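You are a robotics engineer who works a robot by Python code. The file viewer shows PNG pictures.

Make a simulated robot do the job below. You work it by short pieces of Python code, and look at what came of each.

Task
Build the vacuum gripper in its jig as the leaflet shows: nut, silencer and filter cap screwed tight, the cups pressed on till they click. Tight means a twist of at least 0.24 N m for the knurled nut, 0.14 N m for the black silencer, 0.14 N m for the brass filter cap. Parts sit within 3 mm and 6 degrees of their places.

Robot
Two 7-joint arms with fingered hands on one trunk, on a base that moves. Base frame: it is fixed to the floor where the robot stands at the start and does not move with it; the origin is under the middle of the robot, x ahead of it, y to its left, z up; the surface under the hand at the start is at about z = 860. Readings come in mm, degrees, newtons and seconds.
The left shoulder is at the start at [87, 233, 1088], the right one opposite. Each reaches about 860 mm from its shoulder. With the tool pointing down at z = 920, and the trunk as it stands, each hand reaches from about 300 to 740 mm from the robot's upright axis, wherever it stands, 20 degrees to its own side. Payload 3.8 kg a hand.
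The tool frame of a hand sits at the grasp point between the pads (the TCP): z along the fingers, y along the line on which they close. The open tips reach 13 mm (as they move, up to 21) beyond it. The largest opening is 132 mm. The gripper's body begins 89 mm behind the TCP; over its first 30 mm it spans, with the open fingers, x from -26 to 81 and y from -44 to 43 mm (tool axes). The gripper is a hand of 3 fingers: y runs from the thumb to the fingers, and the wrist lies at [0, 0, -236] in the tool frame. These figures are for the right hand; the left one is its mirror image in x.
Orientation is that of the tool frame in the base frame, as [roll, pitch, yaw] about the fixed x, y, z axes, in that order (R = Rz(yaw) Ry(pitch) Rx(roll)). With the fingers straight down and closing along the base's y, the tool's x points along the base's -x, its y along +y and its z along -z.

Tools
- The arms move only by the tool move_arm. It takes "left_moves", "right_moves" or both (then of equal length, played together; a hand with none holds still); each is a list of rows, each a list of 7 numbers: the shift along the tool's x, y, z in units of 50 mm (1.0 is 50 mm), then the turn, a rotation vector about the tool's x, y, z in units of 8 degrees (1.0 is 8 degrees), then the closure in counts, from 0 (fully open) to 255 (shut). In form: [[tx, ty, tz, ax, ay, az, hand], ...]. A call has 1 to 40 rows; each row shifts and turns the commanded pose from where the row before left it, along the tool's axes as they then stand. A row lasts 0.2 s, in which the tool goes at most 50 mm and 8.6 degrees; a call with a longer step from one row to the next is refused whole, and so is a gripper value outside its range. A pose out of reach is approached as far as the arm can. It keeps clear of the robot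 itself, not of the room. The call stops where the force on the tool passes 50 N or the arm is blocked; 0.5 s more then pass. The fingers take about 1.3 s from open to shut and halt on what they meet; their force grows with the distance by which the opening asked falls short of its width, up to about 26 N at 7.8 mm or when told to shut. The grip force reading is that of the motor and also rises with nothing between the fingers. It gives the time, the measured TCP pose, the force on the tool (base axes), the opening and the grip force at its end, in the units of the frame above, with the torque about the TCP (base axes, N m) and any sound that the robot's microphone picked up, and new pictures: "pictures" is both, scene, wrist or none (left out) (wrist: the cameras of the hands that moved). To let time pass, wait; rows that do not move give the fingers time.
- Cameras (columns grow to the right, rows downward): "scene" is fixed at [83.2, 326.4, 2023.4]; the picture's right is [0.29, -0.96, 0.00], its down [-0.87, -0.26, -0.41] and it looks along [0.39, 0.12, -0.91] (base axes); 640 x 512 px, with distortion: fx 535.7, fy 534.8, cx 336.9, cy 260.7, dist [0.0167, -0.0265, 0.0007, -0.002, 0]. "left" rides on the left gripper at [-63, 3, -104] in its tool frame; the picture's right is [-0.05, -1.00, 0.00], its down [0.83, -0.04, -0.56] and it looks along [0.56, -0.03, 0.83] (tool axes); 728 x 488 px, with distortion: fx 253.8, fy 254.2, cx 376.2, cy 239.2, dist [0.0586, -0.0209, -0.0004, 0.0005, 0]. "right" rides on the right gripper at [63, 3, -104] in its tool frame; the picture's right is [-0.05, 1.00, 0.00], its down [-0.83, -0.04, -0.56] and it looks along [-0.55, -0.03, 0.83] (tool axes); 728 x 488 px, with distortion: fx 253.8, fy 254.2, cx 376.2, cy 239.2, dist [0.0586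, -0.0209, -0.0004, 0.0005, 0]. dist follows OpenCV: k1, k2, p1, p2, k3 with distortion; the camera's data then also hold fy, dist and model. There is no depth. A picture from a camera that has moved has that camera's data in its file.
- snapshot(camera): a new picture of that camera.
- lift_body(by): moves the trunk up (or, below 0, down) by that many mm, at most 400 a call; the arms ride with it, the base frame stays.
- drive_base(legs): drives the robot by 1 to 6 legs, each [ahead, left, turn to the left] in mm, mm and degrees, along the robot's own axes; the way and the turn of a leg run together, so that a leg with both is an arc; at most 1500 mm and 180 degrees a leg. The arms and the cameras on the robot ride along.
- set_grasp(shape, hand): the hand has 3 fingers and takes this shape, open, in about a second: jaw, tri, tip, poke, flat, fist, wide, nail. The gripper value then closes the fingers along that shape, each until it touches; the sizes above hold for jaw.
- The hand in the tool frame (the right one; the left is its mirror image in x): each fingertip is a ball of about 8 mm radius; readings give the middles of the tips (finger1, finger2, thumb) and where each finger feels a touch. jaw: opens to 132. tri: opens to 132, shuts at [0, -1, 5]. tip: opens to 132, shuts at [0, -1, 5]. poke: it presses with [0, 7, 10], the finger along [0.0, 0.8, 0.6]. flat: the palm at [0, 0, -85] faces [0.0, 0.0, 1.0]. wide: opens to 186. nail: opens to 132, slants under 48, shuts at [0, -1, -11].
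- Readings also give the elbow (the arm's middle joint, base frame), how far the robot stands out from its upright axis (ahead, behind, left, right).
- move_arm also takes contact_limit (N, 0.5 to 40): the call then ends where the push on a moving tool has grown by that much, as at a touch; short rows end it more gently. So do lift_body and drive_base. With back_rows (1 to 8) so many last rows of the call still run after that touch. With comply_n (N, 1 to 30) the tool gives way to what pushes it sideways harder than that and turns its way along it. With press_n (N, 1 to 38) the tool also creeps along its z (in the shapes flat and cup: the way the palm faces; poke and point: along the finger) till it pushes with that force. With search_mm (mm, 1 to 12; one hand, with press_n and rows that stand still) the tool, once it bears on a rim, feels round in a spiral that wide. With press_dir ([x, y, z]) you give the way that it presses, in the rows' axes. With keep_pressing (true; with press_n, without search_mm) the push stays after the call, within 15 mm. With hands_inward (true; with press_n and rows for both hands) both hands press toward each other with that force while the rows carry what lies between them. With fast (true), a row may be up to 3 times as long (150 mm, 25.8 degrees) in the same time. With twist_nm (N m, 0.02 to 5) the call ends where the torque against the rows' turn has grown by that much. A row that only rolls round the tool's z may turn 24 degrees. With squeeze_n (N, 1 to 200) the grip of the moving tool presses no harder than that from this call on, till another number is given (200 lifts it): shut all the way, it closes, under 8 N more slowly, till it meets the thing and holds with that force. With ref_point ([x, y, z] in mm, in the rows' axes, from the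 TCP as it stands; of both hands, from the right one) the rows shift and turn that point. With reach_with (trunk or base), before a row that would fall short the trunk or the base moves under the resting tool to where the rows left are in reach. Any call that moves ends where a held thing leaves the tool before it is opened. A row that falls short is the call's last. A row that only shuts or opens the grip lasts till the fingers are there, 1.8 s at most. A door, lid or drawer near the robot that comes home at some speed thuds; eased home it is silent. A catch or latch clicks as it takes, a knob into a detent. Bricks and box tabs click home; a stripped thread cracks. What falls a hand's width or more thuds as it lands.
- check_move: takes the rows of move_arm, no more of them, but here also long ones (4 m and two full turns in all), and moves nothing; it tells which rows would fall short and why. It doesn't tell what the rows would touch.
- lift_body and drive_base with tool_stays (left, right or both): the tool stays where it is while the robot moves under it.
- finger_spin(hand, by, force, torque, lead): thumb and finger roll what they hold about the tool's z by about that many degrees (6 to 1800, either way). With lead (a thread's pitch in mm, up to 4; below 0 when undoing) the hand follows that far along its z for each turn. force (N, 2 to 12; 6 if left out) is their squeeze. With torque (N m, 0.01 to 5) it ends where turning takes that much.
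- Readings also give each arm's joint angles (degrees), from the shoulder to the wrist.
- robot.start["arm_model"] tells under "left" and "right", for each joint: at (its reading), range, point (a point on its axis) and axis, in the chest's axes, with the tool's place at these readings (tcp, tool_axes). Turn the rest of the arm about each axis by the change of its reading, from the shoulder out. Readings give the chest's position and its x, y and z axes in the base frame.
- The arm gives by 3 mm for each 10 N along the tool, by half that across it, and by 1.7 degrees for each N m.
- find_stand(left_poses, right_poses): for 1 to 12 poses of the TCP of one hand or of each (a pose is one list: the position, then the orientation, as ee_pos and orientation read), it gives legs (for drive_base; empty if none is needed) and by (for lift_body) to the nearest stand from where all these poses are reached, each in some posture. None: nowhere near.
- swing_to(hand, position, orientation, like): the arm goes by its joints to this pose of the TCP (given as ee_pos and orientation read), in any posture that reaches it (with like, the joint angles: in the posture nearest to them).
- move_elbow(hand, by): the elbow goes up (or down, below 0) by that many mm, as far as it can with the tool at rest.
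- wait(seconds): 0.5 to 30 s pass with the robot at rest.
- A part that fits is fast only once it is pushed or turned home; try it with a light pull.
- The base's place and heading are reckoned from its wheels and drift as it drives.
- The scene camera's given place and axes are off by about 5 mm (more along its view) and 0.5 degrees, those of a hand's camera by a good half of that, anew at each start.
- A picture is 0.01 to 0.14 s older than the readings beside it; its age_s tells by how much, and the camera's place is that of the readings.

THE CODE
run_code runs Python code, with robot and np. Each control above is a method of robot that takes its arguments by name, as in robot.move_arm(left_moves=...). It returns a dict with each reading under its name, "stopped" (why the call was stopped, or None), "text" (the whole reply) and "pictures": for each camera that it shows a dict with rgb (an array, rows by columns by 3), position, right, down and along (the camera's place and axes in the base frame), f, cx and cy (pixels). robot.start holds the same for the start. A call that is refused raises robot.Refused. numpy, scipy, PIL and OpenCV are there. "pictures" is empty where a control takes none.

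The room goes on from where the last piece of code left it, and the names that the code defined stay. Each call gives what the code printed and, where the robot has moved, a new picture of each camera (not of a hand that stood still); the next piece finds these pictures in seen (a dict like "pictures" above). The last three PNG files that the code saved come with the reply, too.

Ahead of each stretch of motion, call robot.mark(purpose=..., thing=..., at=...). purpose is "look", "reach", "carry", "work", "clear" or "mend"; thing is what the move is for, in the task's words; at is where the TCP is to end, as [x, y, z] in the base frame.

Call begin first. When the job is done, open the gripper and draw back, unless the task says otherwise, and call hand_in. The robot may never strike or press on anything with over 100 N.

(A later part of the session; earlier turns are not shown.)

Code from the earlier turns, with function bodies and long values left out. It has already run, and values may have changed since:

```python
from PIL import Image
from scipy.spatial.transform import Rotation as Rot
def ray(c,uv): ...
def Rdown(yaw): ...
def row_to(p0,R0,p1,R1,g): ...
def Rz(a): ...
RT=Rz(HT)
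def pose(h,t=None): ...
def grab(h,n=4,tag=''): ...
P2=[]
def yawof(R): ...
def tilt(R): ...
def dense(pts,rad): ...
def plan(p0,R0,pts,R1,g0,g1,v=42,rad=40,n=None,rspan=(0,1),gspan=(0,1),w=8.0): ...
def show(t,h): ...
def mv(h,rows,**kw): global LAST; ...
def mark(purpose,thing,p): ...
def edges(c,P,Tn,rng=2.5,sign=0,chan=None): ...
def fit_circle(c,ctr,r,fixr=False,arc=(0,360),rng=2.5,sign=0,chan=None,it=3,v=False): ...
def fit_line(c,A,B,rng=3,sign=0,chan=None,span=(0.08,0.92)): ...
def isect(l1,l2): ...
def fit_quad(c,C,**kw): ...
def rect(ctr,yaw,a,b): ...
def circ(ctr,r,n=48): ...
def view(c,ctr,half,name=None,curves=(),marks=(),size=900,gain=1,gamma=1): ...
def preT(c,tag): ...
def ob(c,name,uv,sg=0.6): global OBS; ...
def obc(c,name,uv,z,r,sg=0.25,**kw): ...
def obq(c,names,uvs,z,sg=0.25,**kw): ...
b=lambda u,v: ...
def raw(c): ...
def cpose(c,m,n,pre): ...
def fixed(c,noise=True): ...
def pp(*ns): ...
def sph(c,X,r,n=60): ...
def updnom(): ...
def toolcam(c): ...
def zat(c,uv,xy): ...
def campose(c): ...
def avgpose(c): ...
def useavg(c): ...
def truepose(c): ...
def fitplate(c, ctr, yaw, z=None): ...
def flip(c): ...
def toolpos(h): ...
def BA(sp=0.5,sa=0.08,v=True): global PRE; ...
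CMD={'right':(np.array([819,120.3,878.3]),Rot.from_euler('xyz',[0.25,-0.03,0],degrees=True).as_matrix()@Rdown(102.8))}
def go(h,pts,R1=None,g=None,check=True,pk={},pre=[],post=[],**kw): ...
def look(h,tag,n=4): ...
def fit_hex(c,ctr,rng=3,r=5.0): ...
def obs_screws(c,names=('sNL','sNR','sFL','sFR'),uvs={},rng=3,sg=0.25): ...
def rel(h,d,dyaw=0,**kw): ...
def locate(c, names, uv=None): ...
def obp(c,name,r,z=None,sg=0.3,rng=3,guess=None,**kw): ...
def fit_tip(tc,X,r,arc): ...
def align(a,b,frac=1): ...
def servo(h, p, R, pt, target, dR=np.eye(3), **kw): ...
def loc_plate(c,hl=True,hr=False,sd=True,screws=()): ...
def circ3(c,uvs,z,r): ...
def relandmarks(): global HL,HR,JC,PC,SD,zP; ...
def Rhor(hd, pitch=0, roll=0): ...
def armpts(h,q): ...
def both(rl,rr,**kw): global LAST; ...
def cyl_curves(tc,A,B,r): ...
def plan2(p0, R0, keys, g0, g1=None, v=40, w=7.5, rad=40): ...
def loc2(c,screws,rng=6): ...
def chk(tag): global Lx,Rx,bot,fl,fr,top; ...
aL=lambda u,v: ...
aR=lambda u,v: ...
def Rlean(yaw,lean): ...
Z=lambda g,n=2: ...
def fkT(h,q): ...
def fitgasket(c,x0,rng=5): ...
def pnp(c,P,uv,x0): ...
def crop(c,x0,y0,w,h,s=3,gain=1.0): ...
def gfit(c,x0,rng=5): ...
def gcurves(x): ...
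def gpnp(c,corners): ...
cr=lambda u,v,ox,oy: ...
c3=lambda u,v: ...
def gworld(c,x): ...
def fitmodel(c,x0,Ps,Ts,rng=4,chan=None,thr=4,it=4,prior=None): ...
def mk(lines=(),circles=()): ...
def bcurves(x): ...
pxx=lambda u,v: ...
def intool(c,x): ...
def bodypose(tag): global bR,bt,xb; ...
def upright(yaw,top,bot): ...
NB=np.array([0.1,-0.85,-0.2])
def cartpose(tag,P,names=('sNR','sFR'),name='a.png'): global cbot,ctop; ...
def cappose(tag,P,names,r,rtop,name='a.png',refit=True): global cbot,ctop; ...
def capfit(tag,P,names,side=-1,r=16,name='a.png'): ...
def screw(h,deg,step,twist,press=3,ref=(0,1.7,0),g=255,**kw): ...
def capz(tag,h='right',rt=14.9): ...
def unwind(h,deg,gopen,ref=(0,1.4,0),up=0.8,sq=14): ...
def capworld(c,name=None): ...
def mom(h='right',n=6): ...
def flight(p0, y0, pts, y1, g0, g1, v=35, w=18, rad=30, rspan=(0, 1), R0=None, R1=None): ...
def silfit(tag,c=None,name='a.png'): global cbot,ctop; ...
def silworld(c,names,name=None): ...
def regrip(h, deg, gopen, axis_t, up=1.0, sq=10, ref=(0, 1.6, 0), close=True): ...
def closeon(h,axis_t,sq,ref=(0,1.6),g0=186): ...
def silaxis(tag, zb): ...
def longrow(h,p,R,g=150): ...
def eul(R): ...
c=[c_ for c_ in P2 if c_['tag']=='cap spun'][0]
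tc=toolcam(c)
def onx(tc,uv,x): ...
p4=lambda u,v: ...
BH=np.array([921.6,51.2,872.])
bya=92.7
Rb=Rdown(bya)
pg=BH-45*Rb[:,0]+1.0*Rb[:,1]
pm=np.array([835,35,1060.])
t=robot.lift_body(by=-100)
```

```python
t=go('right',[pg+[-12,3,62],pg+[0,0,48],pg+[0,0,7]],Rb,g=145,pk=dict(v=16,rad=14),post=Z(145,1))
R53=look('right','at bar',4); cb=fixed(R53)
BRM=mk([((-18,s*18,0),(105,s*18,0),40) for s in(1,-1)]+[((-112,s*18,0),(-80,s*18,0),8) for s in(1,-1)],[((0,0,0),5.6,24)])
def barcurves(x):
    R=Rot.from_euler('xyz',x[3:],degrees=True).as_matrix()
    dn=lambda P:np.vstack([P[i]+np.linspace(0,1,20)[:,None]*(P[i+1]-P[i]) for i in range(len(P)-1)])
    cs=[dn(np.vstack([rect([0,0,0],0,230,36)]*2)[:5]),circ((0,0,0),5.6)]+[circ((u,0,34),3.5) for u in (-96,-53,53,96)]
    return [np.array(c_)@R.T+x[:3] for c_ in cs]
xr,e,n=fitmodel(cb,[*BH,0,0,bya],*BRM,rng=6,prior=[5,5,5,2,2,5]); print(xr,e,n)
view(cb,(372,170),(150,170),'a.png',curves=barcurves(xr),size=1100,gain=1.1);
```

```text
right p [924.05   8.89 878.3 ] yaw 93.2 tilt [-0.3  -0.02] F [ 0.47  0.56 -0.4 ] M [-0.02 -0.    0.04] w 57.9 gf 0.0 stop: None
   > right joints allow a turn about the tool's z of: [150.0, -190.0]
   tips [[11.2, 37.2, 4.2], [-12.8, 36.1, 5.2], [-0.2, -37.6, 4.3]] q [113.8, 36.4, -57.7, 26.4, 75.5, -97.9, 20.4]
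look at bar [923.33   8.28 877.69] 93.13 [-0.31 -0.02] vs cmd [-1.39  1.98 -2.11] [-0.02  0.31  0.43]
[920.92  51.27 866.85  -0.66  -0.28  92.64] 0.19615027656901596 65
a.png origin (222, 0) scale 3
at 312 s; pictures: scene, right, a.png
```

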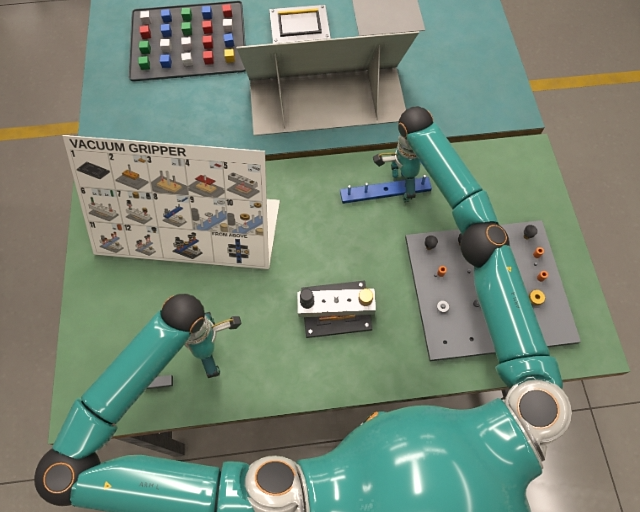

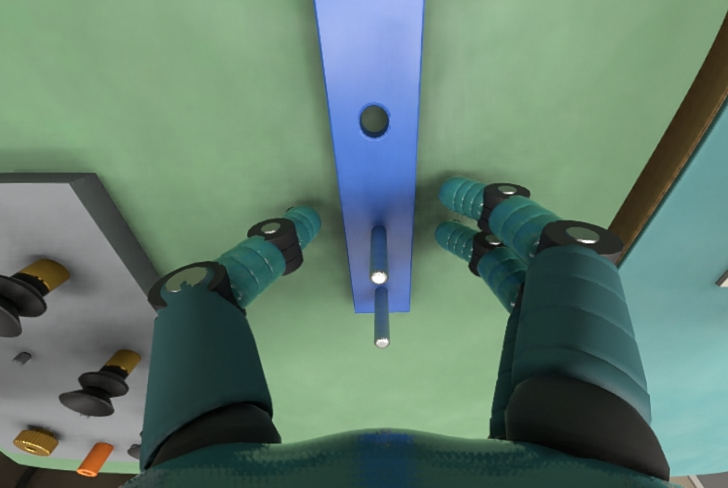

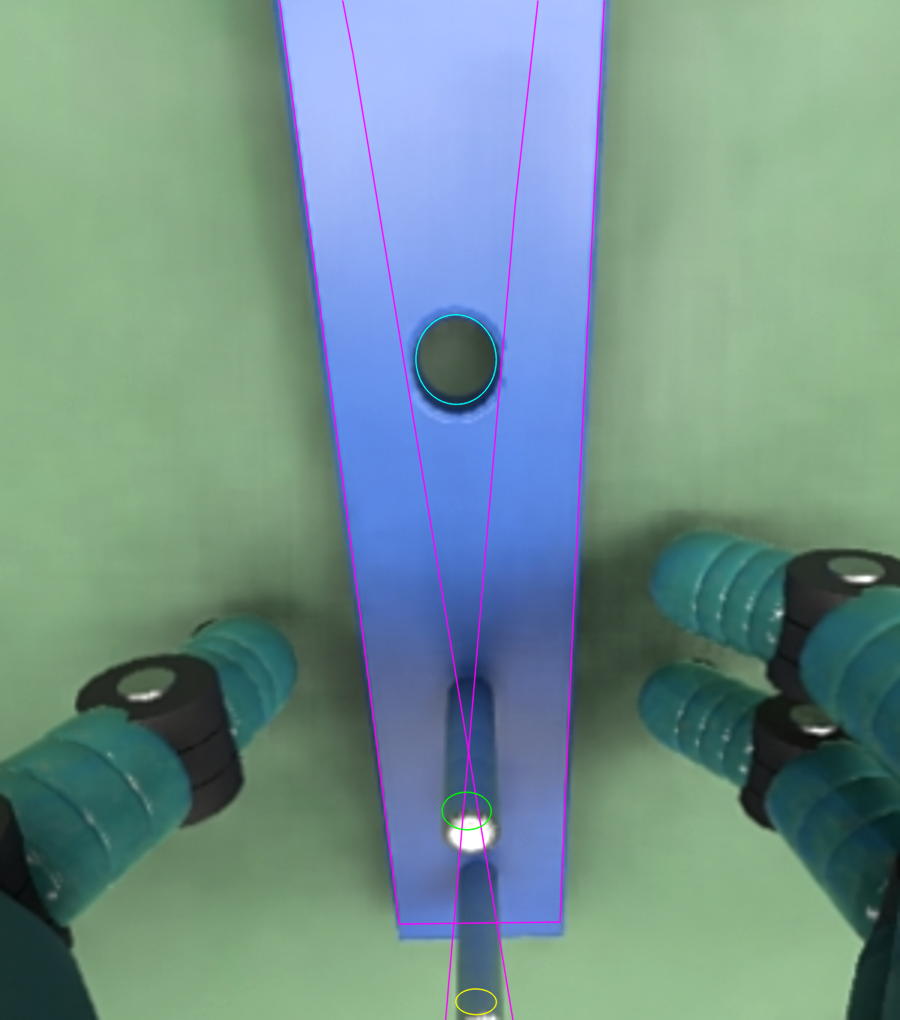

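```python
p_,R_=CMD['right']; Rn=Rz(-0.4)@R_
t=go('right',[p_+[0.3,-0.5,-7.5]],Rn,g=160,pk=dict(v=1.6),contact_limit=1.8)
t=mv('right',[[0,0,0,0,0,0,g_] for g_ in (172,184,200,255)],squeeze_n=200)
R54=look('right','bar gripped',4); cb=fixed(R54)
BRM=mk([((-18,s*18,-0.6),(50,s*18,-0.6),30) for s in(1,-1)]+[((-112,s*18,-.6),(-80,s*18,-.6),10) for s in(1,-1)]+[((-115,-15,-.6),(-115,-7,-.6),4),((-115,7,-.6),(-115,15,-.6),4)],[((-53,0,34),3.3,14),((-96,0,34),3.3,12)])
xr,e,n=fitmodel(cb,[921.2,51.2,872,0,0,bya],*BRM,rng=3,prior=[5,5,1,1,1,5],chan=(0,-1,1)); print(xr,e,n)
def barcurves(x):
    R=Rot.from_euler('xyz',x[3:],degrees=True).as_matrix()
    P=np.array([[50,18,-.6],[-115,18,-.6],[-115,-18,-.6],[50,-18,-.6]])
    dn=lambda P:np.vstack([P[i]+np.linspace(0,1,20)[:,None]*(P[i+1]-P[i]) for i in range(len(P)-1)])
    cs=[dn(P),circ((0,0,-0.7),5.6),circ((0,0,-11.3),5.6)]+[circ((u,0,34),3.3) for u in (-96,-53)]
    return [np.array(c_)@R.T+x[:3] for c_ in cs]
view(cb,(372,200),(130,180),'a.png',curves=barcurves(xr),size=1400,gain=1.1);
```

```text
right p [924.46   7.61 876.2 ] yaw 92.6 tilt [-0.3   0.09] F [ 0.55 -0.25  0.5 ] M [-0.01 -0.04  0.01] w 51.8 gf 0.0 stop: stopped in row 5 (right hand): the force on the tool changed by as much as was asked; the commanded pose now lies on the row's line, as far along as the tool got
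   > right_touch: [-, [-11.0, 33.9, 15.1], -]
   > right joints allow a turn about the tool's z of: [150.0, -190.0]
   > stopped in row 5 (right hand): the force on the tool changed by as much as was asked; the commanded pose now lies on the row's line, as far along as the tool got
   tips [[12.0, 33.9, 5.6], [-12.3, 33.3, 4.8], [-0.4, -33.3, 3.9]] q [113.8, 35.8, -57.7, 24.9, 75.2, -97.4, 20.0]
   CMD reset
right p [924.86   8.75 874.  ] yaw 92.7 tilt [-0.3   0.09] F [-0.88  0.72  0.5 ] M [-0.01 -0.02  0.02] w 33.7 gf 26.1 stop: None
   > right_touch: [[10.3, 19.1, 4.6], [-11.5, 19.1, 4.8], [-0.4, -17.1, 3.2]]
   > right joints allow a turn about the tool's z of: [150.0, -190.0]
   tips [[11.4, 24.4, 4.0], [-12.2, 24.6, 4.8], [0.0, -23.3, 4.1]] q [113.8, 35.8, -57.6, 25.0, 75.2, -97.3, 20.0]
look bar gripped [924.97   7.85 874.22] 92.65 [-0.3   0.05] vs cmd [ 0.51  0.24 -1.98] [-0.03 -0.    0.05]
[923.05  52.92 873.12  -0.75   0.11  93.52] 0.10576959984033259 86
a.png origin (242, 20) scale 4
at 315 s; pictures: scene, right, a.png
```

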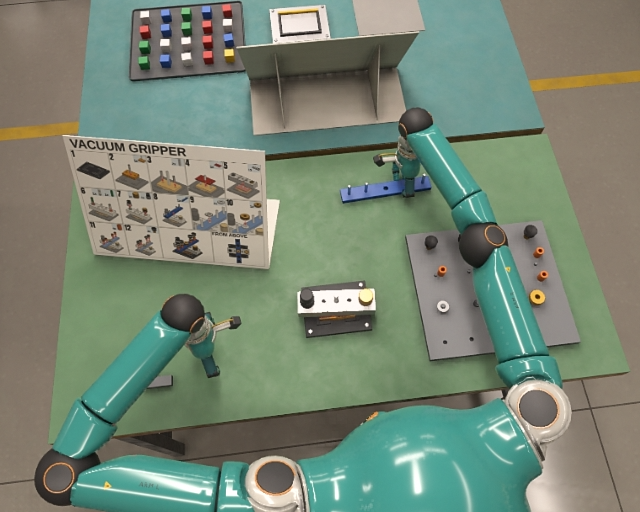

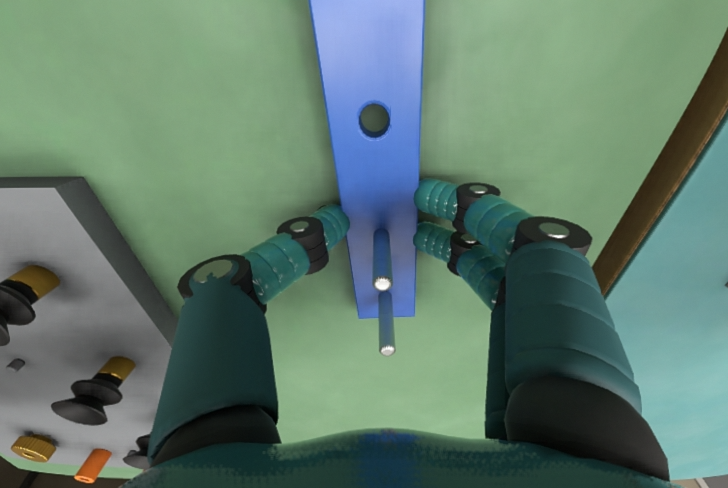

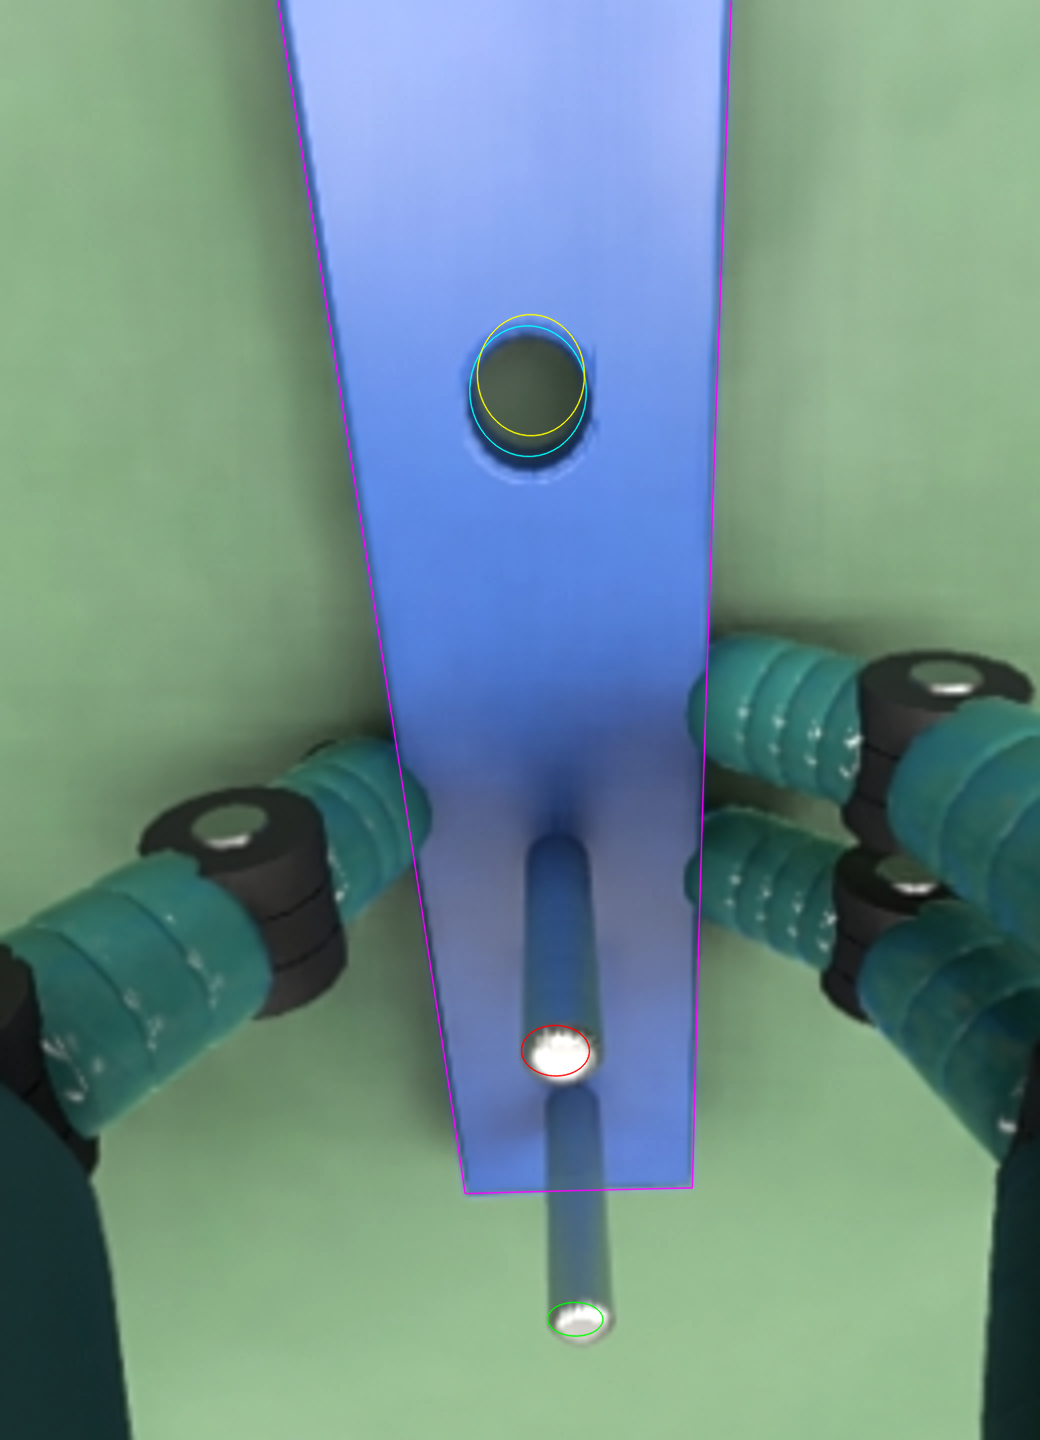

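```python
mark('carry','blue bar',[665,210,931])
t=rel('right',[-4,0,22],pk=dict(v=6),post=Z(255,2))
print([l for l in t['text'].split('\n') if 'right' in l and ('force' in l or 'moment' in l)])
Image.fromarray(look('right','bar lifted',4)['rgb']).resize((1456,976),Image.BICUBIC).save('a.png'); R55=P2[-1]
```

```text
right p [921.6    7.58 895.9 ] yaw 92.5 tilt [-0.2   0.09] F [-0.   -0.98 -2.4 ] M [-0.11  0.03  0.  ] w 33.7 gf 26.2 stop: None
   > right_touch: [[11.1, 19.0, 4.2], [-11.3, 19.3, 3.7], [0.3, -17.2, 3.1]]
   > right joints allow a turn about the tool's z of: [150.0, -190.0]
   tips [[11.6, 23.8, 4.4], [-12.0, 24.0, 3.9], [0.0, -23.3, 4.1]] q [114.8, 37.5, -56.8, 28.3, 75.3, -99.9, 21.9]
['right_ft_force: [0.4, -0.9, -2.4]', 'right_mean force: [0.08, 0.16, -2.94]', 'right_moment: [-0.11, -0.02, 0.0]', 'right_grip_force: 26.2']
look bar lifted [921.59   8.11 896.03] 92.53 [-0.18  0.09] vs cmd [ 1.13  0.5  -2.17] [ 0.   -0.12 -0.07]
at 317 s; pictures: scene, right, a.png
```

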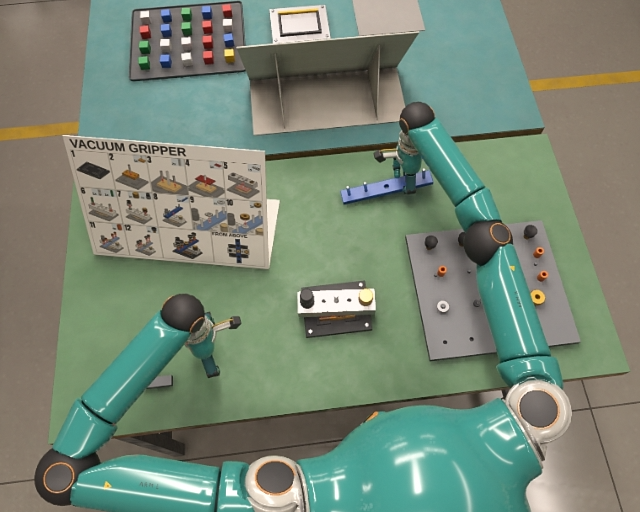

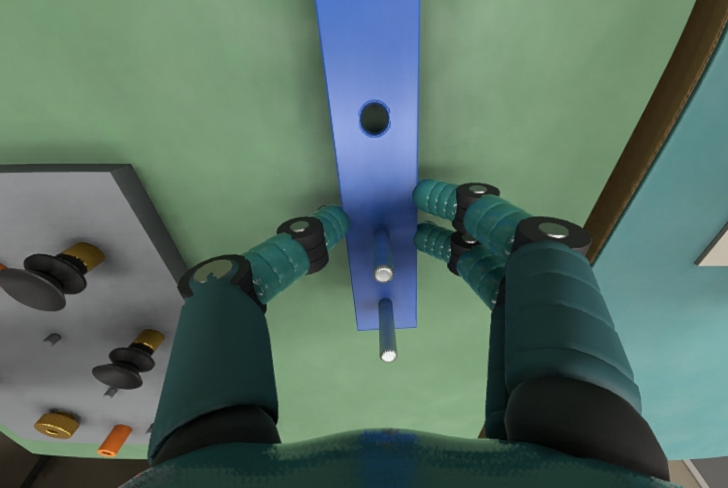

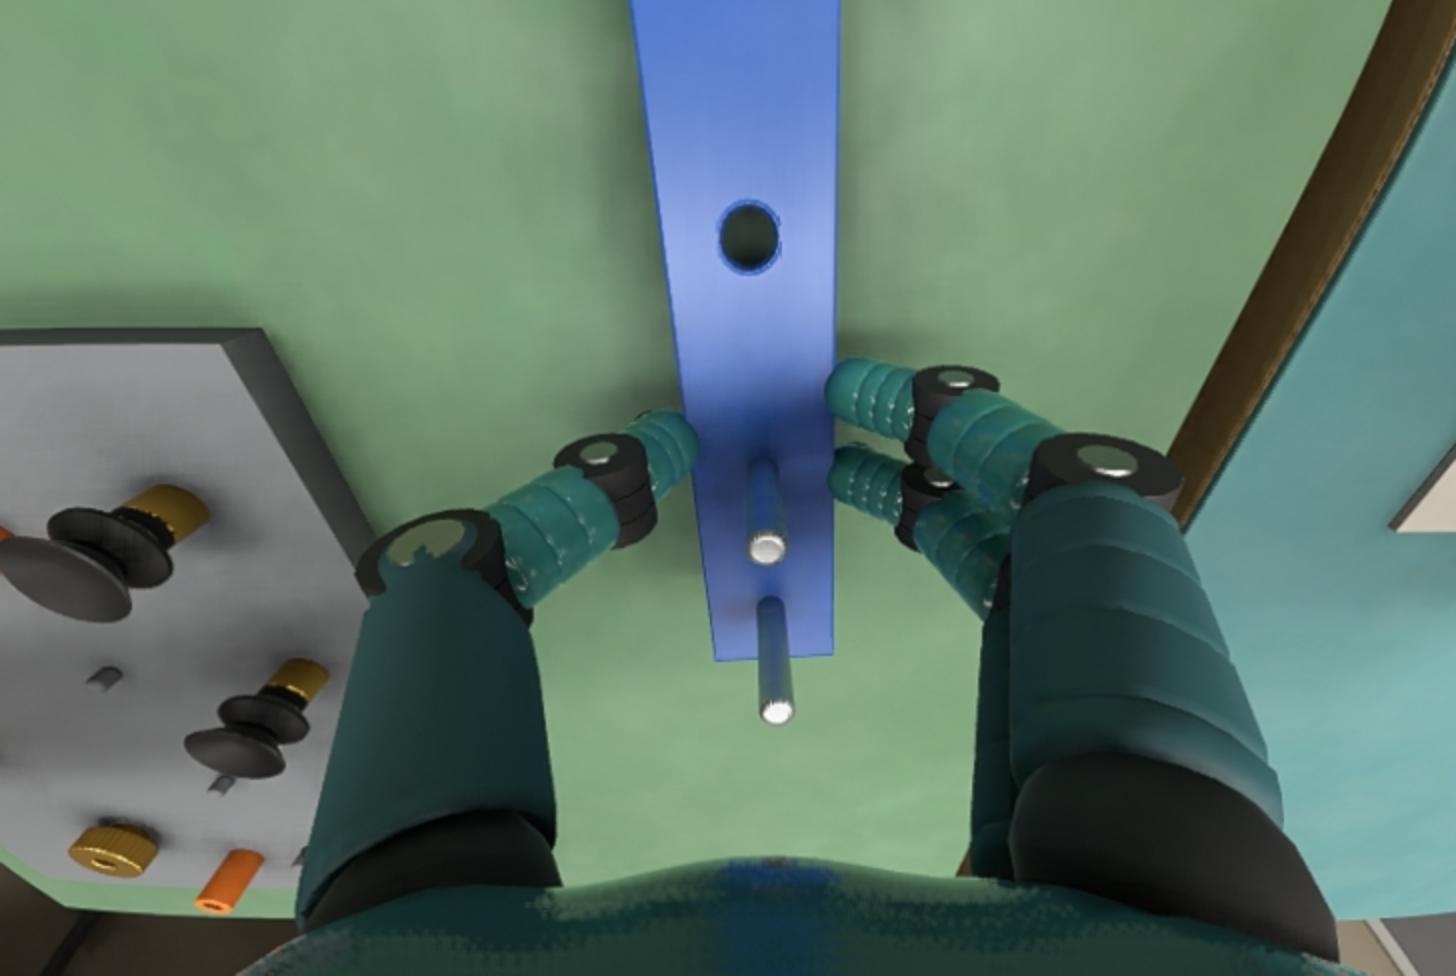

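```python
cb=fixed(R55); h2=lambda u,v:((u+.5)/2-.5,(v+.5)/2-.5)
x0,err=pnp(cb,[[0,0,0],[-53,0,34],[-96,0,34],[-115,18,-.6],[-115,-18,-.6],[-53,0,0],[-96,0,0]],[h2(750,237),h2(767,548),h2(777,712),h2(715,661),h2(833,655),h2(764,467),h2(771,604)],[920,52,888,0,8,93]); print(x0,err)
xr,e,n=fitmodel(cb,x0,*BRM,rng=3,prior=[5,5,3,3,3,5],chan=(0,-1,1)); print(xr,e,n)
Rr=Rot.from_euler('xyz',xr[3:],degrees=True).as_matrix(); print('low end bottom',xr[:3]+Rr@[115,0,-12])
rt,rR=intool(R55,xr); print(rt,Rot.from_matrix(np.diag([1,-1,-1])@rR).as_euler('xyz',degrees=True))
for x_ in (12,0,-12): print(x_, 'top z in tool',(rt+rR@[(x_-rt[0]),0,0])[2])
view(cb,(372,200),(130,180),'a.png',curves=barcurves(xr),size=1100,gain=1.1);
```

```text
[920.22  52.53 888.09   0.89   7.69  93.32] 2.4524424992700915
[919.83  52.04 888.42   0.3    7.68  93.43] 0.0983238113736897 90
low end bottom [913.05 164.19 861.16]
[43.95  0.2   7.68] [0.12 7.78 0.87]
12 top z in tool 3.3531662667223774
0 top z in tool 1.7278229358949302
-12 top z in tool 0.10247960506748299
a.png origin (242, 20) scale 3
at 317 s; pictures: a.png
```

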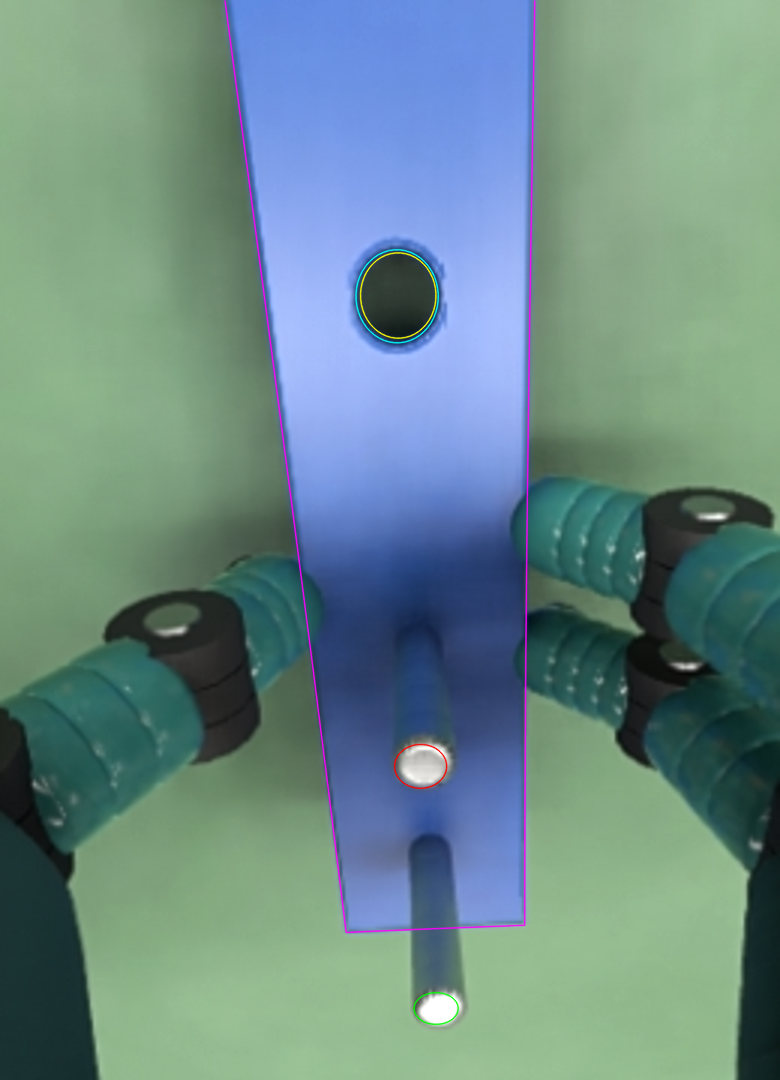

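```python
tc=toolcam(R54)
I=crop(R54,400,160,240,200,6,1.5)
def caps(A,B,r): return cyl_curves(tc,A,B,r)
f1d=onx(tc,(242+(947+.5)/4-.5,20+(679+.5)/4-.5),20.5); print(f1d)
f1m=onx(tc,(554,229.5),21.5); print(f1m)
thd=onx(tc,(242+(229+.5)/4-.5,20+(822+.5)/4-.5),9.5); print(thd)
A=np.array([12,f1d[1],f1d[2]]); B=np.array([12,f1m[1],f1m[2]])
view(tc,(520,250),(110,100),'a.png',curves=[caps(A,B,8.0),caps(A*[-1,1,1],B*[-1,1,1],8.0)],size=1300,gain=1.5)
for zt in (930.3,932,935):
    lv=-(960.3-zt); u=(lv-A[2])/(B[2]-A[2]); y=A[1]+u*(B[1]-A[1]); print(zt,'phalanx y',y,'clear',np.hypot(12,64+0.5-y)-8.2-14)
```

```text
[ 20.5   39.27 -13.62]
[ 21.5   48.75 -45.53]
[  9.5  -32.14 -16.04]
a.png origin (410, 150) scale 6
930.3 phalanx y 44.13565553268195 clear 1.436973697654004
932 phalanx y 43.63012919957635 clear 1.8738760324625687
935 phalanx y 42.7380239058606 clear 2.651229416708837
at 317 s; pictures: a.png
```

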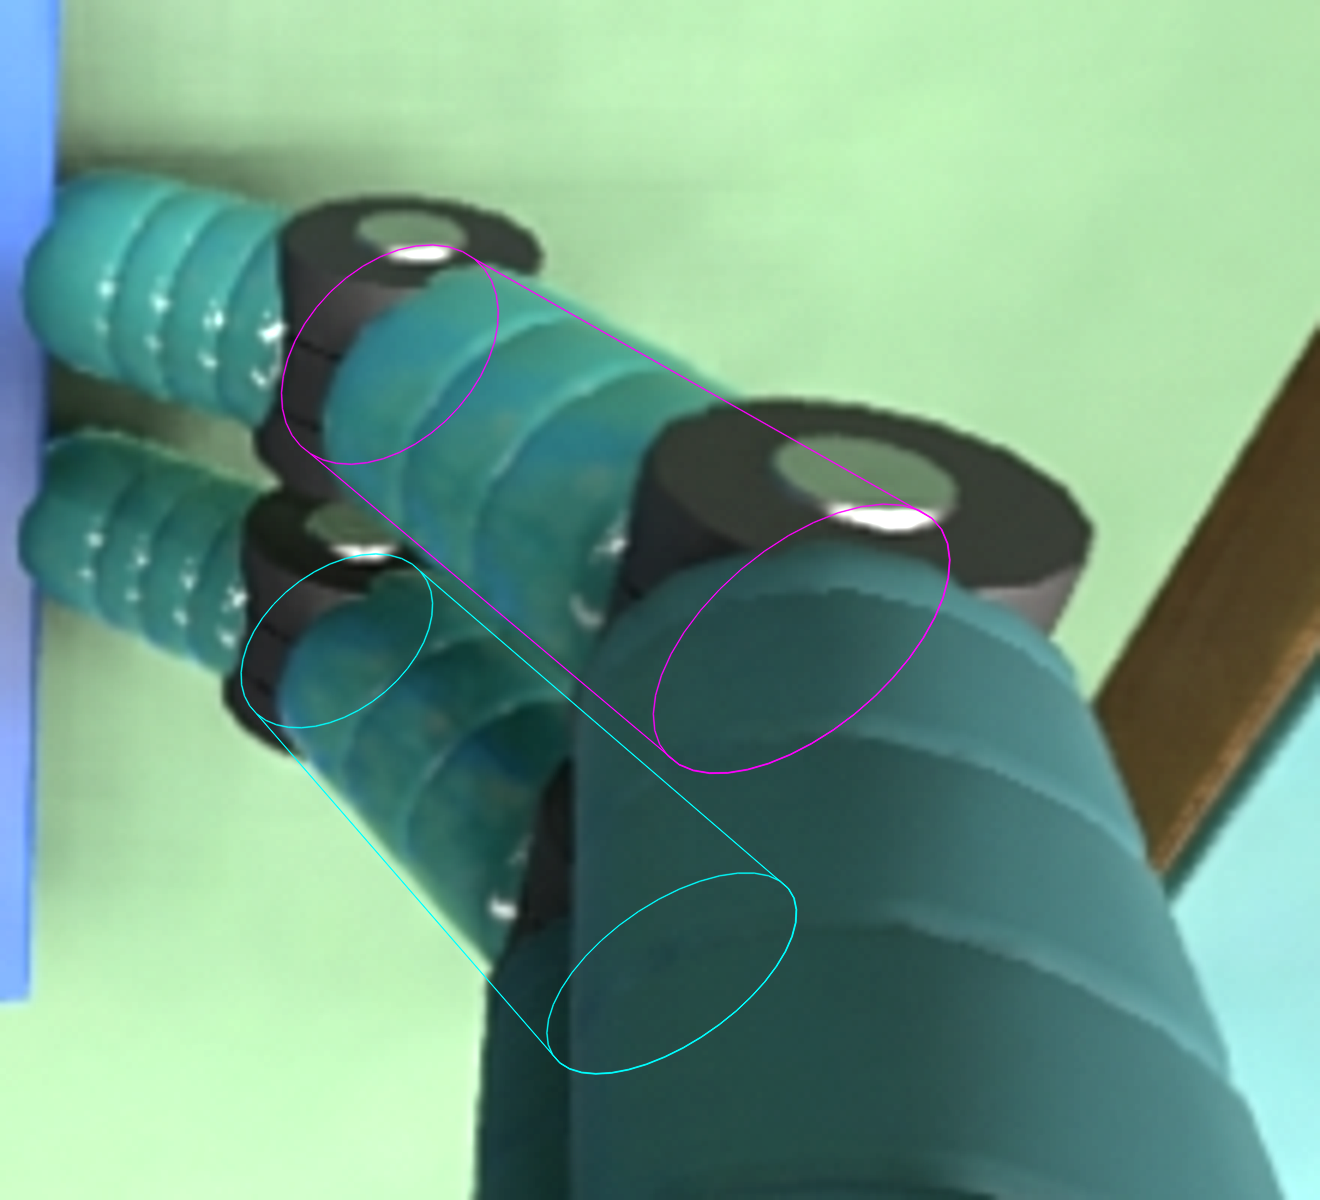

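```python
mark('mend','blue bar',[921.5,52,874])
p_,R_=CMD['right']; q=p_+[2.5,0,-22]
t=go('right',[q],pk=dict(v=5),post=[[0,0,0,0,0,0,175],[0,0,-0.03,0,0,0,160]]); q=q+[0,0,1.5]; CMD['right']=(q,R_)
c=look('right','bar down',4); xr,e,n=fitmodel(fixed(c),[921.8,52.5,872.8,0,0,93.5],*BRM,rng=5,prior=[5,5,1,1,1,5],chan=(0,-1,1)); print(xr,e,n)
Rb=Rdown(xr[5]-0.9); pc=xr[:3]-0.9*Rb[:,0]-0.6*Rb[:,1]; pc[2]=q[2]+1
t=go('right',[pc],Rb,pk=dict(v=12),post=Z(160,1))
c=look('right','bar middle',4); cb=fixed(c)
view(cb,(372,200),(130,180),'a.png',curves=barcurves(xr),size=1100,gain=1.1);
```

```text
right p [922.18   7.65 875.9 ] yaw 92.6 tilt [-0.11  0.3 ] F [ 0.12 -0.71 -0.5 ] M [ 0.03  0.01 -0.06] w 49.1 gf 0.1 stop: None
   > right joints allow a turn about the tool's z of: [150.0, -190.0]
   tips [[11.8, 31.6, 5.1], [-11.4, 32.3, 4.7], [0.3, -32.1, 4.1]] q [112.8, 37.1, -56.4, 28.5, 74.9, -98.1, 21.8]
look bar down [922.26   7.12 876.62] 92.57 [-0.16  0.25] vs cmd [-0.7  -0.49 -1.08] [ 0.16 -0.14 -0.03]
[920.43  51.83 873.61   1.13   0.09  93.28] 0.09866736663579087 87
right p [919.65  49.35 878.  ] yaw 92.7 tilt [-0.21  0.19] F [-0.05  1.12  0.7 ] M [0.02 0.01 0.02] w 48.4 gf 0.0 stop: None
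   > right joints allow a turn about the tool's z of: [160.0, -190.0]
   tips [[12.5, 33.2, 5.2], [-11.4, 32.3, 4.7], [0.3, -32.1, 4.1]] q [116.3, 29.6, -56.5, 19.2, 73.4, -96.8, 20.9]
look bar middle [919.45  49.38 877.82] 92.69 [-0.22  0.24] vs cmd [-0.42 -1.53 -0.88] [0.24 0.22 0.31]
a.png origin (242, 20) scale 3
at 321 s; pictures: scene, right, a.png
```

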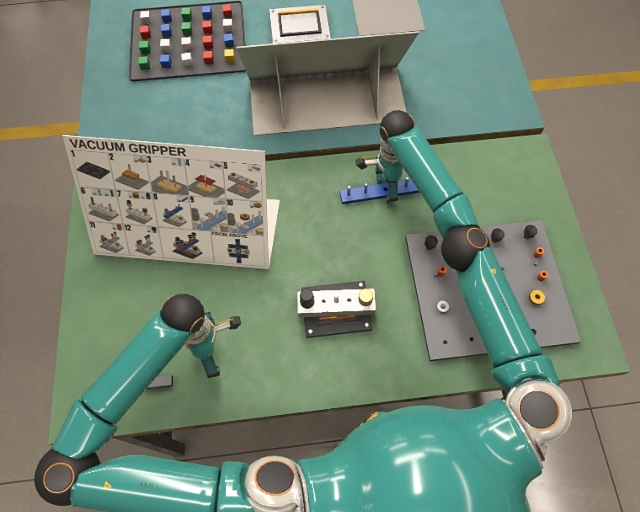

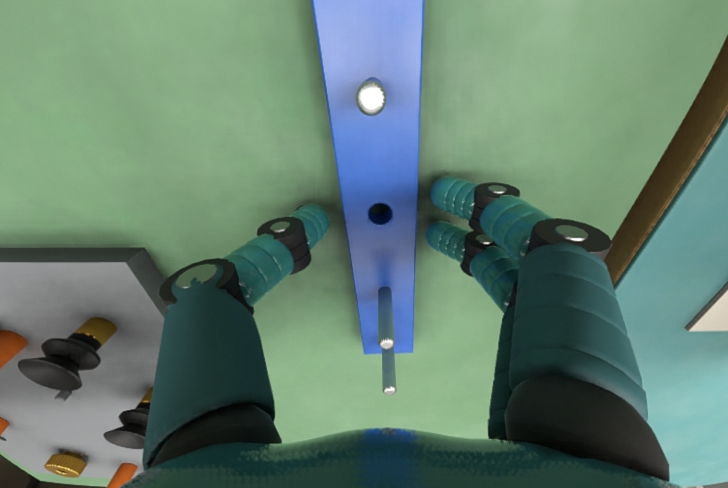

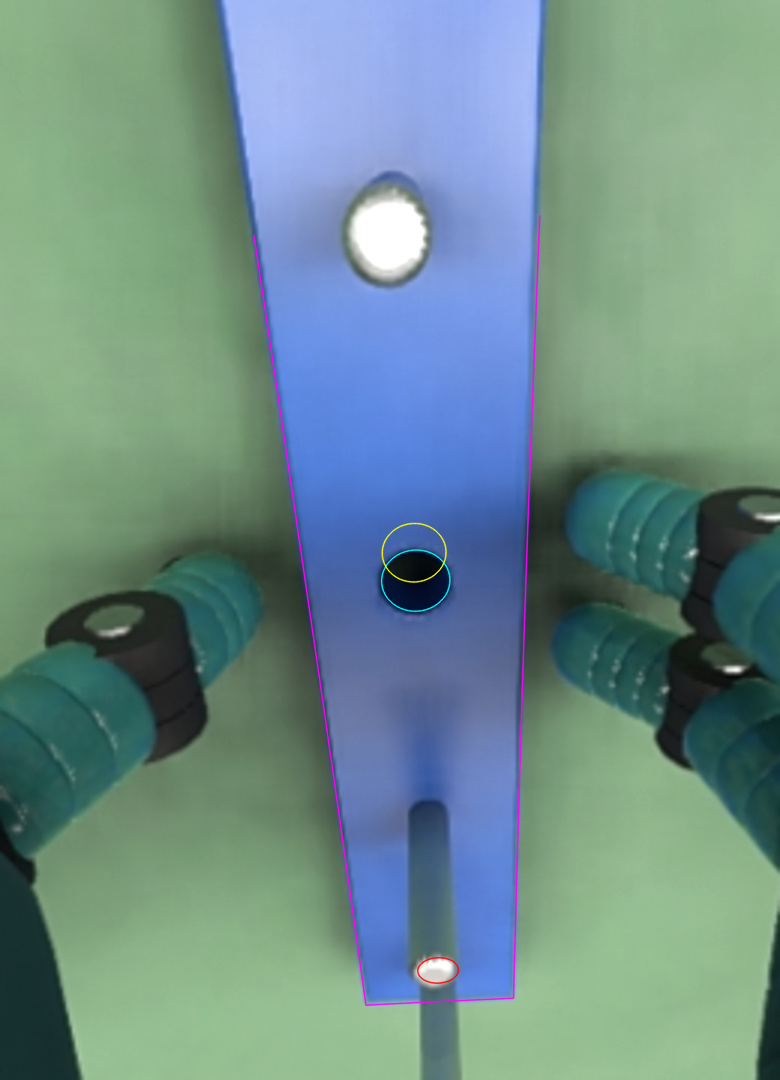

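```python
BRM=mk([((-45,s*18,-0.6),(-22,s*18,-0.6),8) for s in(1,-1)]+[((25,s*18,-0.6),(100,s*18,-0.6),24) for s in(1,-1)]+[((-112,s*18,-.6),(-60,s*18,-.6),10) for s in(1,-1)]+[((-115,-16,-.6),(-115,-11,-.6),3),((-115,11,-.6),(-115,16,-.6),3)],[((0,0,-.7),5.7,24),((-53,0,34),3.5,12),((-96,0,34),3.5,10),((53,0,33.3),4.0,20,(90,270))])
xr,e,n=fitmodel(cb,xr,*BRM,rng=3,prior=[5,5,2,1,1,5],chan=(0,-1,1)); rt,rR=intool(c,xr); print(xr,e,n,rt)
p_,R_=CMD['right']
t=go('right',[p_+R_@[rt[0]*0.6,0,0]+[0,0,-3.6]],pk=dict(n=3),post=[[0,0,0,0,0,0,g_] for g_ in (172,184,200,255)])
def barpose(tag,name=None):
    global xr,rt,rR
    c=look('right',tag,5); p,R=truepose(c); cb=fixed(c); x0=np.r_[p+R@rt,Rot.from_matrix(R@rR).as_euler('xyz',degrees=True)]
    xr,e,n=fitmodel(cb,x0,*BRM,rng=5,prior=[5,5,3,2,3,5],chan=(0,-1,1)); rt,rR=intool(c,xr)
    print('bar',xr,'err %.2f'%e,n,'in tool',rt,Rot.from_matrix(np.diag([1,-1,-1])@rR).as_euler('xyz',degrees=True))
    if name: view(cb,(372,220),(150,200),name,curves=barcurves(xr),size=1200,gain=1.1)
    return c
rt=np.array([0.5,0.6,1.6])
c=barpose('bar gripped 2')
mark('carry','blue bar',[620,213,931])
t=rel('right',[-6,0,22],pk=dict(v=7),post=Z(255,2))
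print([l for l in t['text'].split('\n') if 'right' in l and ('force' in l or 'moment' in l)])
c=barpose('bar lifted 2','a.png')
```

```text
[920.24  51.5  873.52   0.11  -0.06  93.39] 0.10183107893893673 120 [2.06 0.91 4.3 ]
right p [920.64  51.32 873.2 ] yaw 92.5 tilt [ 0.2  -0.09] F [0.99 0.98 2.1 ] M [ 0.01 -0.09  0.04] w 34.3 gf 25.5 stop: None
   > right_touch: [[12.3, 18.8, 5.1], [-10.9, 20.0, 5.9], [0.1, -16.8, 2.8]]
   > right joints allow a turn about the tool's z of: [150.0, -190.0]
   tips [[11.3, 24.9, 4.2], [-11.7, 24.2, 4.1], [0.2, -23.3, 3.4]] q [116.5, 28.7, -56.8, 17.7, 72.9, -96.0, 20.5]
look bar gripped 2 [920.58  51.66 872.84] 92.48 [ 0.23 -0.1 ] vs cmd [ 0.76 -0.48 -2.26] [-0.1  -0.23  0.09]
bar [921.65  52.39 872.23   0.2   -0.15  93.09] err 0.12 123 in tool [0.68 1.11 0.61] [ 0.42 -0.26  0.61]
right p [916.34  52.48 895.6 ] yaw 92.5 tilt [0. 0.] F [-0.35 -0.28 -3.6 ] M [0.02 0.01 0.  ] w 34.0 gf 26.2 stop: None
   > right_touch: [[11.5, 18.9, 4.5], [-12.0, 19.5, 4.8], [0.2, -17.1, 2.7]]
   > right joints allow a turn about the tool's z of: [150.0, -190.0]
   tips [[11.3, 24.9, 4.2], [-12.5, 23.6, 4.9], [0.2, -23.3, 3.4]] q [116.5, 31.8, -55.7, 24.7, 73.2, -99.5, 24.3]
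['right_ft_force: [-0.2, -0.4, -3.6]', 'right_mean force: [0.15, 0.45, -3.27]', 'right_moment: [0.01, 0.02, 0.0]', 'right_grip_force: 26.2']
look bar lifted 2 [916.02  52.35 894.68] 92.48 [-0.01 -0.05] vs cmd [ 2.21  0.21 -2.42] [-0.05  0.01  0.09]
bar [917.04  53.12 893.77   0.79  -0.78  92.91] err 0.10 116 in tool [0.72 1.04 0.9 ] [ 0.78 -0.83  0.43]
a.png origin (222, 20) scale 3
at 325 s; pictures: scene, right, a.png
```

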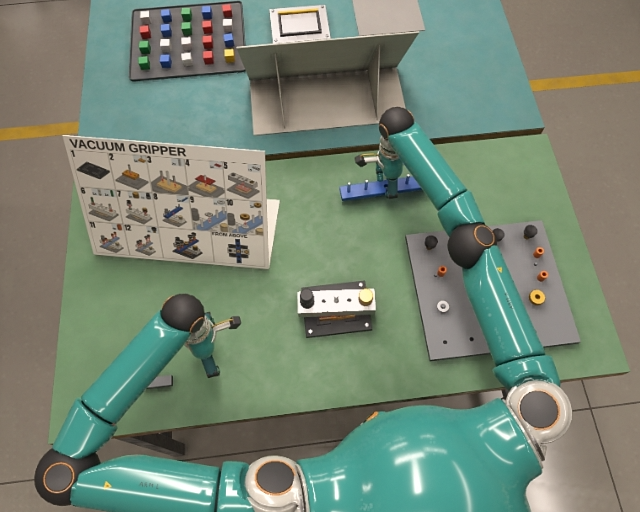

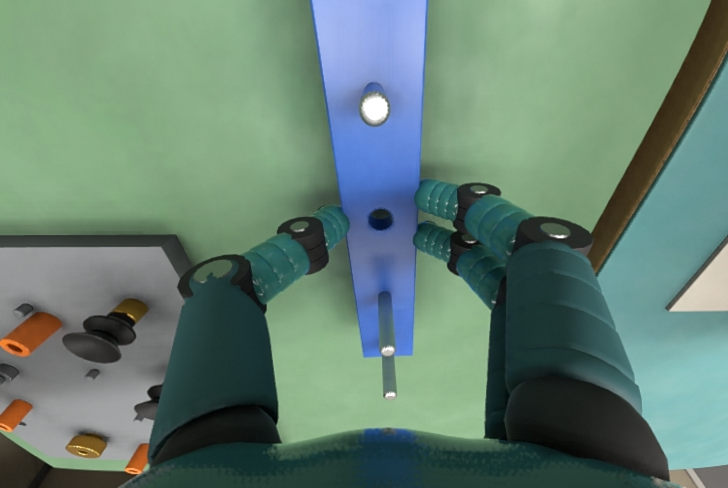

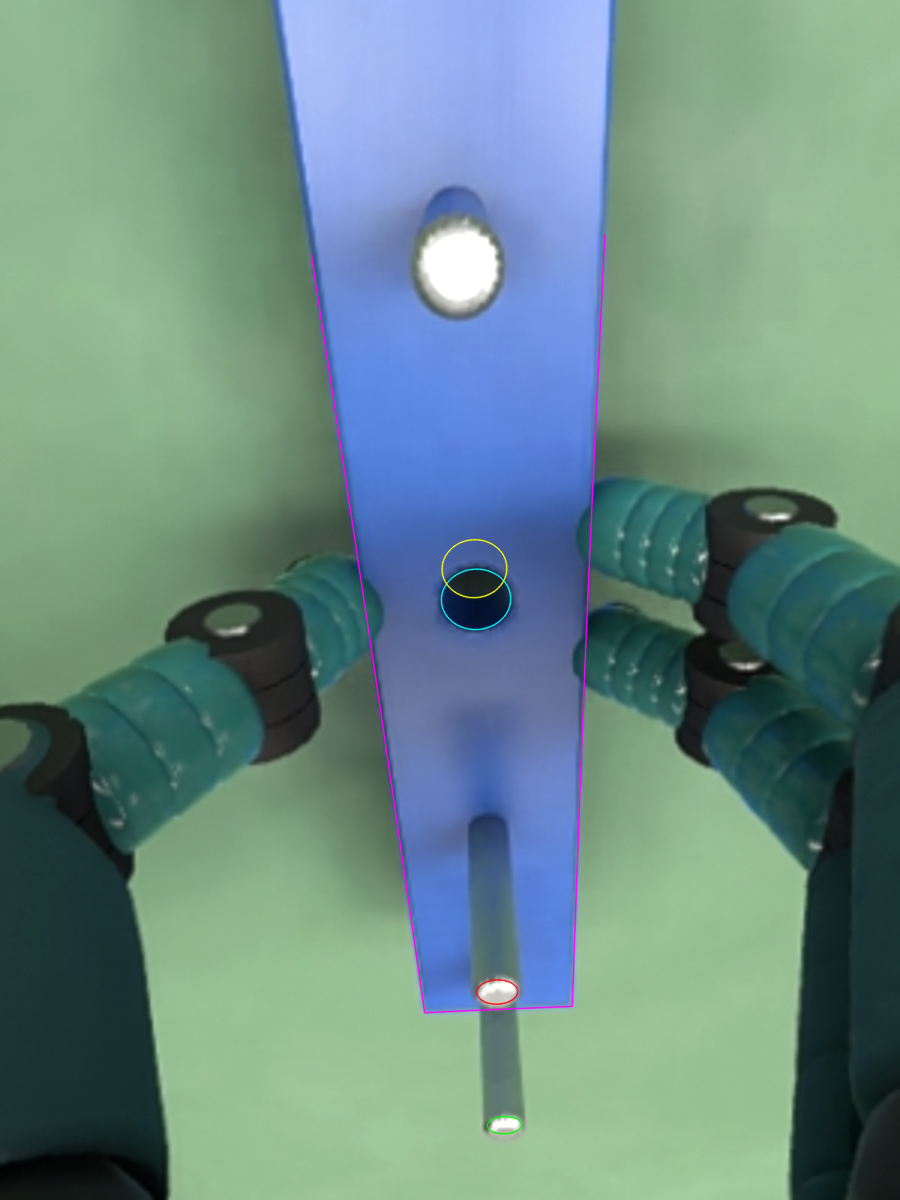

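```python
t=go('right',[[880,65,920],[815,100,925]],Rdown(105),pk=dict(v=25,w=4))
t=robot.lift_body(by=100); LAST=t; show(t,'right'); show(t,'left'); CMD['right']=pose('right'); CMD['left']=pose('left')
print([l for l in t['text'].split('\n') if 'chest' in l or 'trunk' in l or 'stop' in l])
c=barpose('bar raised')
SD=np.array([619.9,213.1,950.9])
Rt=Rz(175.8)@rR.T; pt=SD+[0,0,12+7]-Rt@rt-NB*0.7; print(pt,yawof(Rt),tilt(Rt))
p0,R0=CMD['right']
rows,poses=plan2(p0,R0,[(pt+[12,-6,42],Rt),(pt+[0,0,18],Rt)],255,v=28,w=7,rad=20)
r3=plan(pt+[0,0,18],Rt,[pt],Rt,255,255,v=6)
ck=robot.check_move(right_moves=rows+r3)['text']; print(len(rows),ck)
if ck.startswith('every row') and not t['stopped']:
    t=mv('right',rows+r3+Z(255,1)); CMD['right']=(pt,Rt)
    c=barpose('bar over stud','a.png')
```

```text
right p [816.61  99.39 923.9 ] yaw 105.2 tilt [-0.03  0.1 ] F [ 0.72 -0.1  -3.3 ] M [-0.    0.02  0.05] w 34.0 gf 26.3 stop: None
   > right_touch: [[10.6, 19.0, 4.3], [-11.8, 19.4, 5.0], [0.2, -16.9, 3.0]]
   > right joints allow a turn about the tool's z of: [130.0, -210.0]
   tips [[11.3, 24.9, 4.2], [-12.5, 23.6, 4.9], [0.2, -23.3, 3.4]] q [113.6, 45.6, -60.8, 69.8, 87.8, -103.5, 43.7]
right p [ 816.81   99.85 1018.5 ] yaw 105.1 tilt [-0.55 -0.25] F [ 0.31 -1.02 -2.9 ] M [-0.05  0.02 -0.01] w 33.9 gf 26.6 stop: None
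   > right_touch: [[11.0, 19.1, 3.7], [-12.3, 18.5, 5.0], [-0.8, -17.5, 3.2]]
   tips [[11.3, 24.9, 4.2], [-12.5, 23.6, 4.9], [0.2, -23.3, 3.4]] q [93.5, 26.7, -39.9, 48.2, 63.6, -109.8, 28.6]
left p [ 544.38  489.46 1007.  ] yaw 99.9 tilt [-0.3  -0.05] F [ 0.72 -0.1   0.4 ] M [ 0.02 -0.01  0.01] w 74.3 gf 0.0 stop: None
   > right_touch: [[11.0, 19.1, 3.7], [-12.3, 18.5, 5.0], [-0.8, -17.5, 3.2]]
   tips [[-12.3, 44.8, 4.5], [12.0, 45.0, 5.3], [0.0, -46.6, 4.0]] q [65.5, 78.5, -36.9, 114.1, 94.8, -103.0, 51.1]
['trunk travel left (down, up): [-466.0, 15.0]', 'chest position: [124.1, 180.6, 1170.6]', 'chest axes: [[0.814, 0.546, -0.1983], [-0.557, 0.8305, 0.0], [0.1647, 0.1104, 0.9801]]']
look bar raised [ 816.52   99.4  1018.63] 105.11 [-0.45 -0.26] vs cmd [-0.29 -0.45  0.13] [-0.01 -0.1   0.01]
bar [ 817.6    99.49 1017.42    1.31   -0.77  105.4 ] err 0.10 130 in tool [-0.19  1.08  1.21] [ 0.8 -0.9  0.3]
[619.54 212.62 971.23] 175.49181702856842 [0.96 0.74]
13 every row is in reach
right fingertips at the last pose, as now bent (base frame): [[458.0, 466.0, 970.0], [480.0, 474.0, 970.0], [485.0, 426.0, 971.0]]
right p [618.12 212.71 974.2 ] yaw 175.6 tilt [1.17 0.91] F [-0.23  0.21 -3.7 ] M [-0.02 -0.04  0.02] w 33.6 gf 25.8 stop: None
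   > right_touch: [[10.5, 18.7, 4.4], [-12.5, 18.7, 5.1], [0.2, -16.9, 3.2]]
   > right joints allow a turn about the tool's z of: [170.0, -170.0]
   tips [[11.3, 24.9, 4.2], [-12.5, 23.6, 4.9], [0.2, -23.3, 3.4]] q [94.2, 29.3, -63.6, 92.7, 85.7, -97.6, 5.9]
look bar over stud [618.19 213.02 974.58] 175.49 [1.14 0.99] vs cmd [-1.35  0.4   3.35] [ 0.25 -0.18  0.01]
bar [617.39 214.16 973.66  -0.08   0.78 175.76] err 0.10 119 in tool [0.9  1.05 0.92] [ 0.99 -0.28  0.26]
a.png origin (222, 20) scale 3
at 332 s; pictures: scene, right, left, a.png
```

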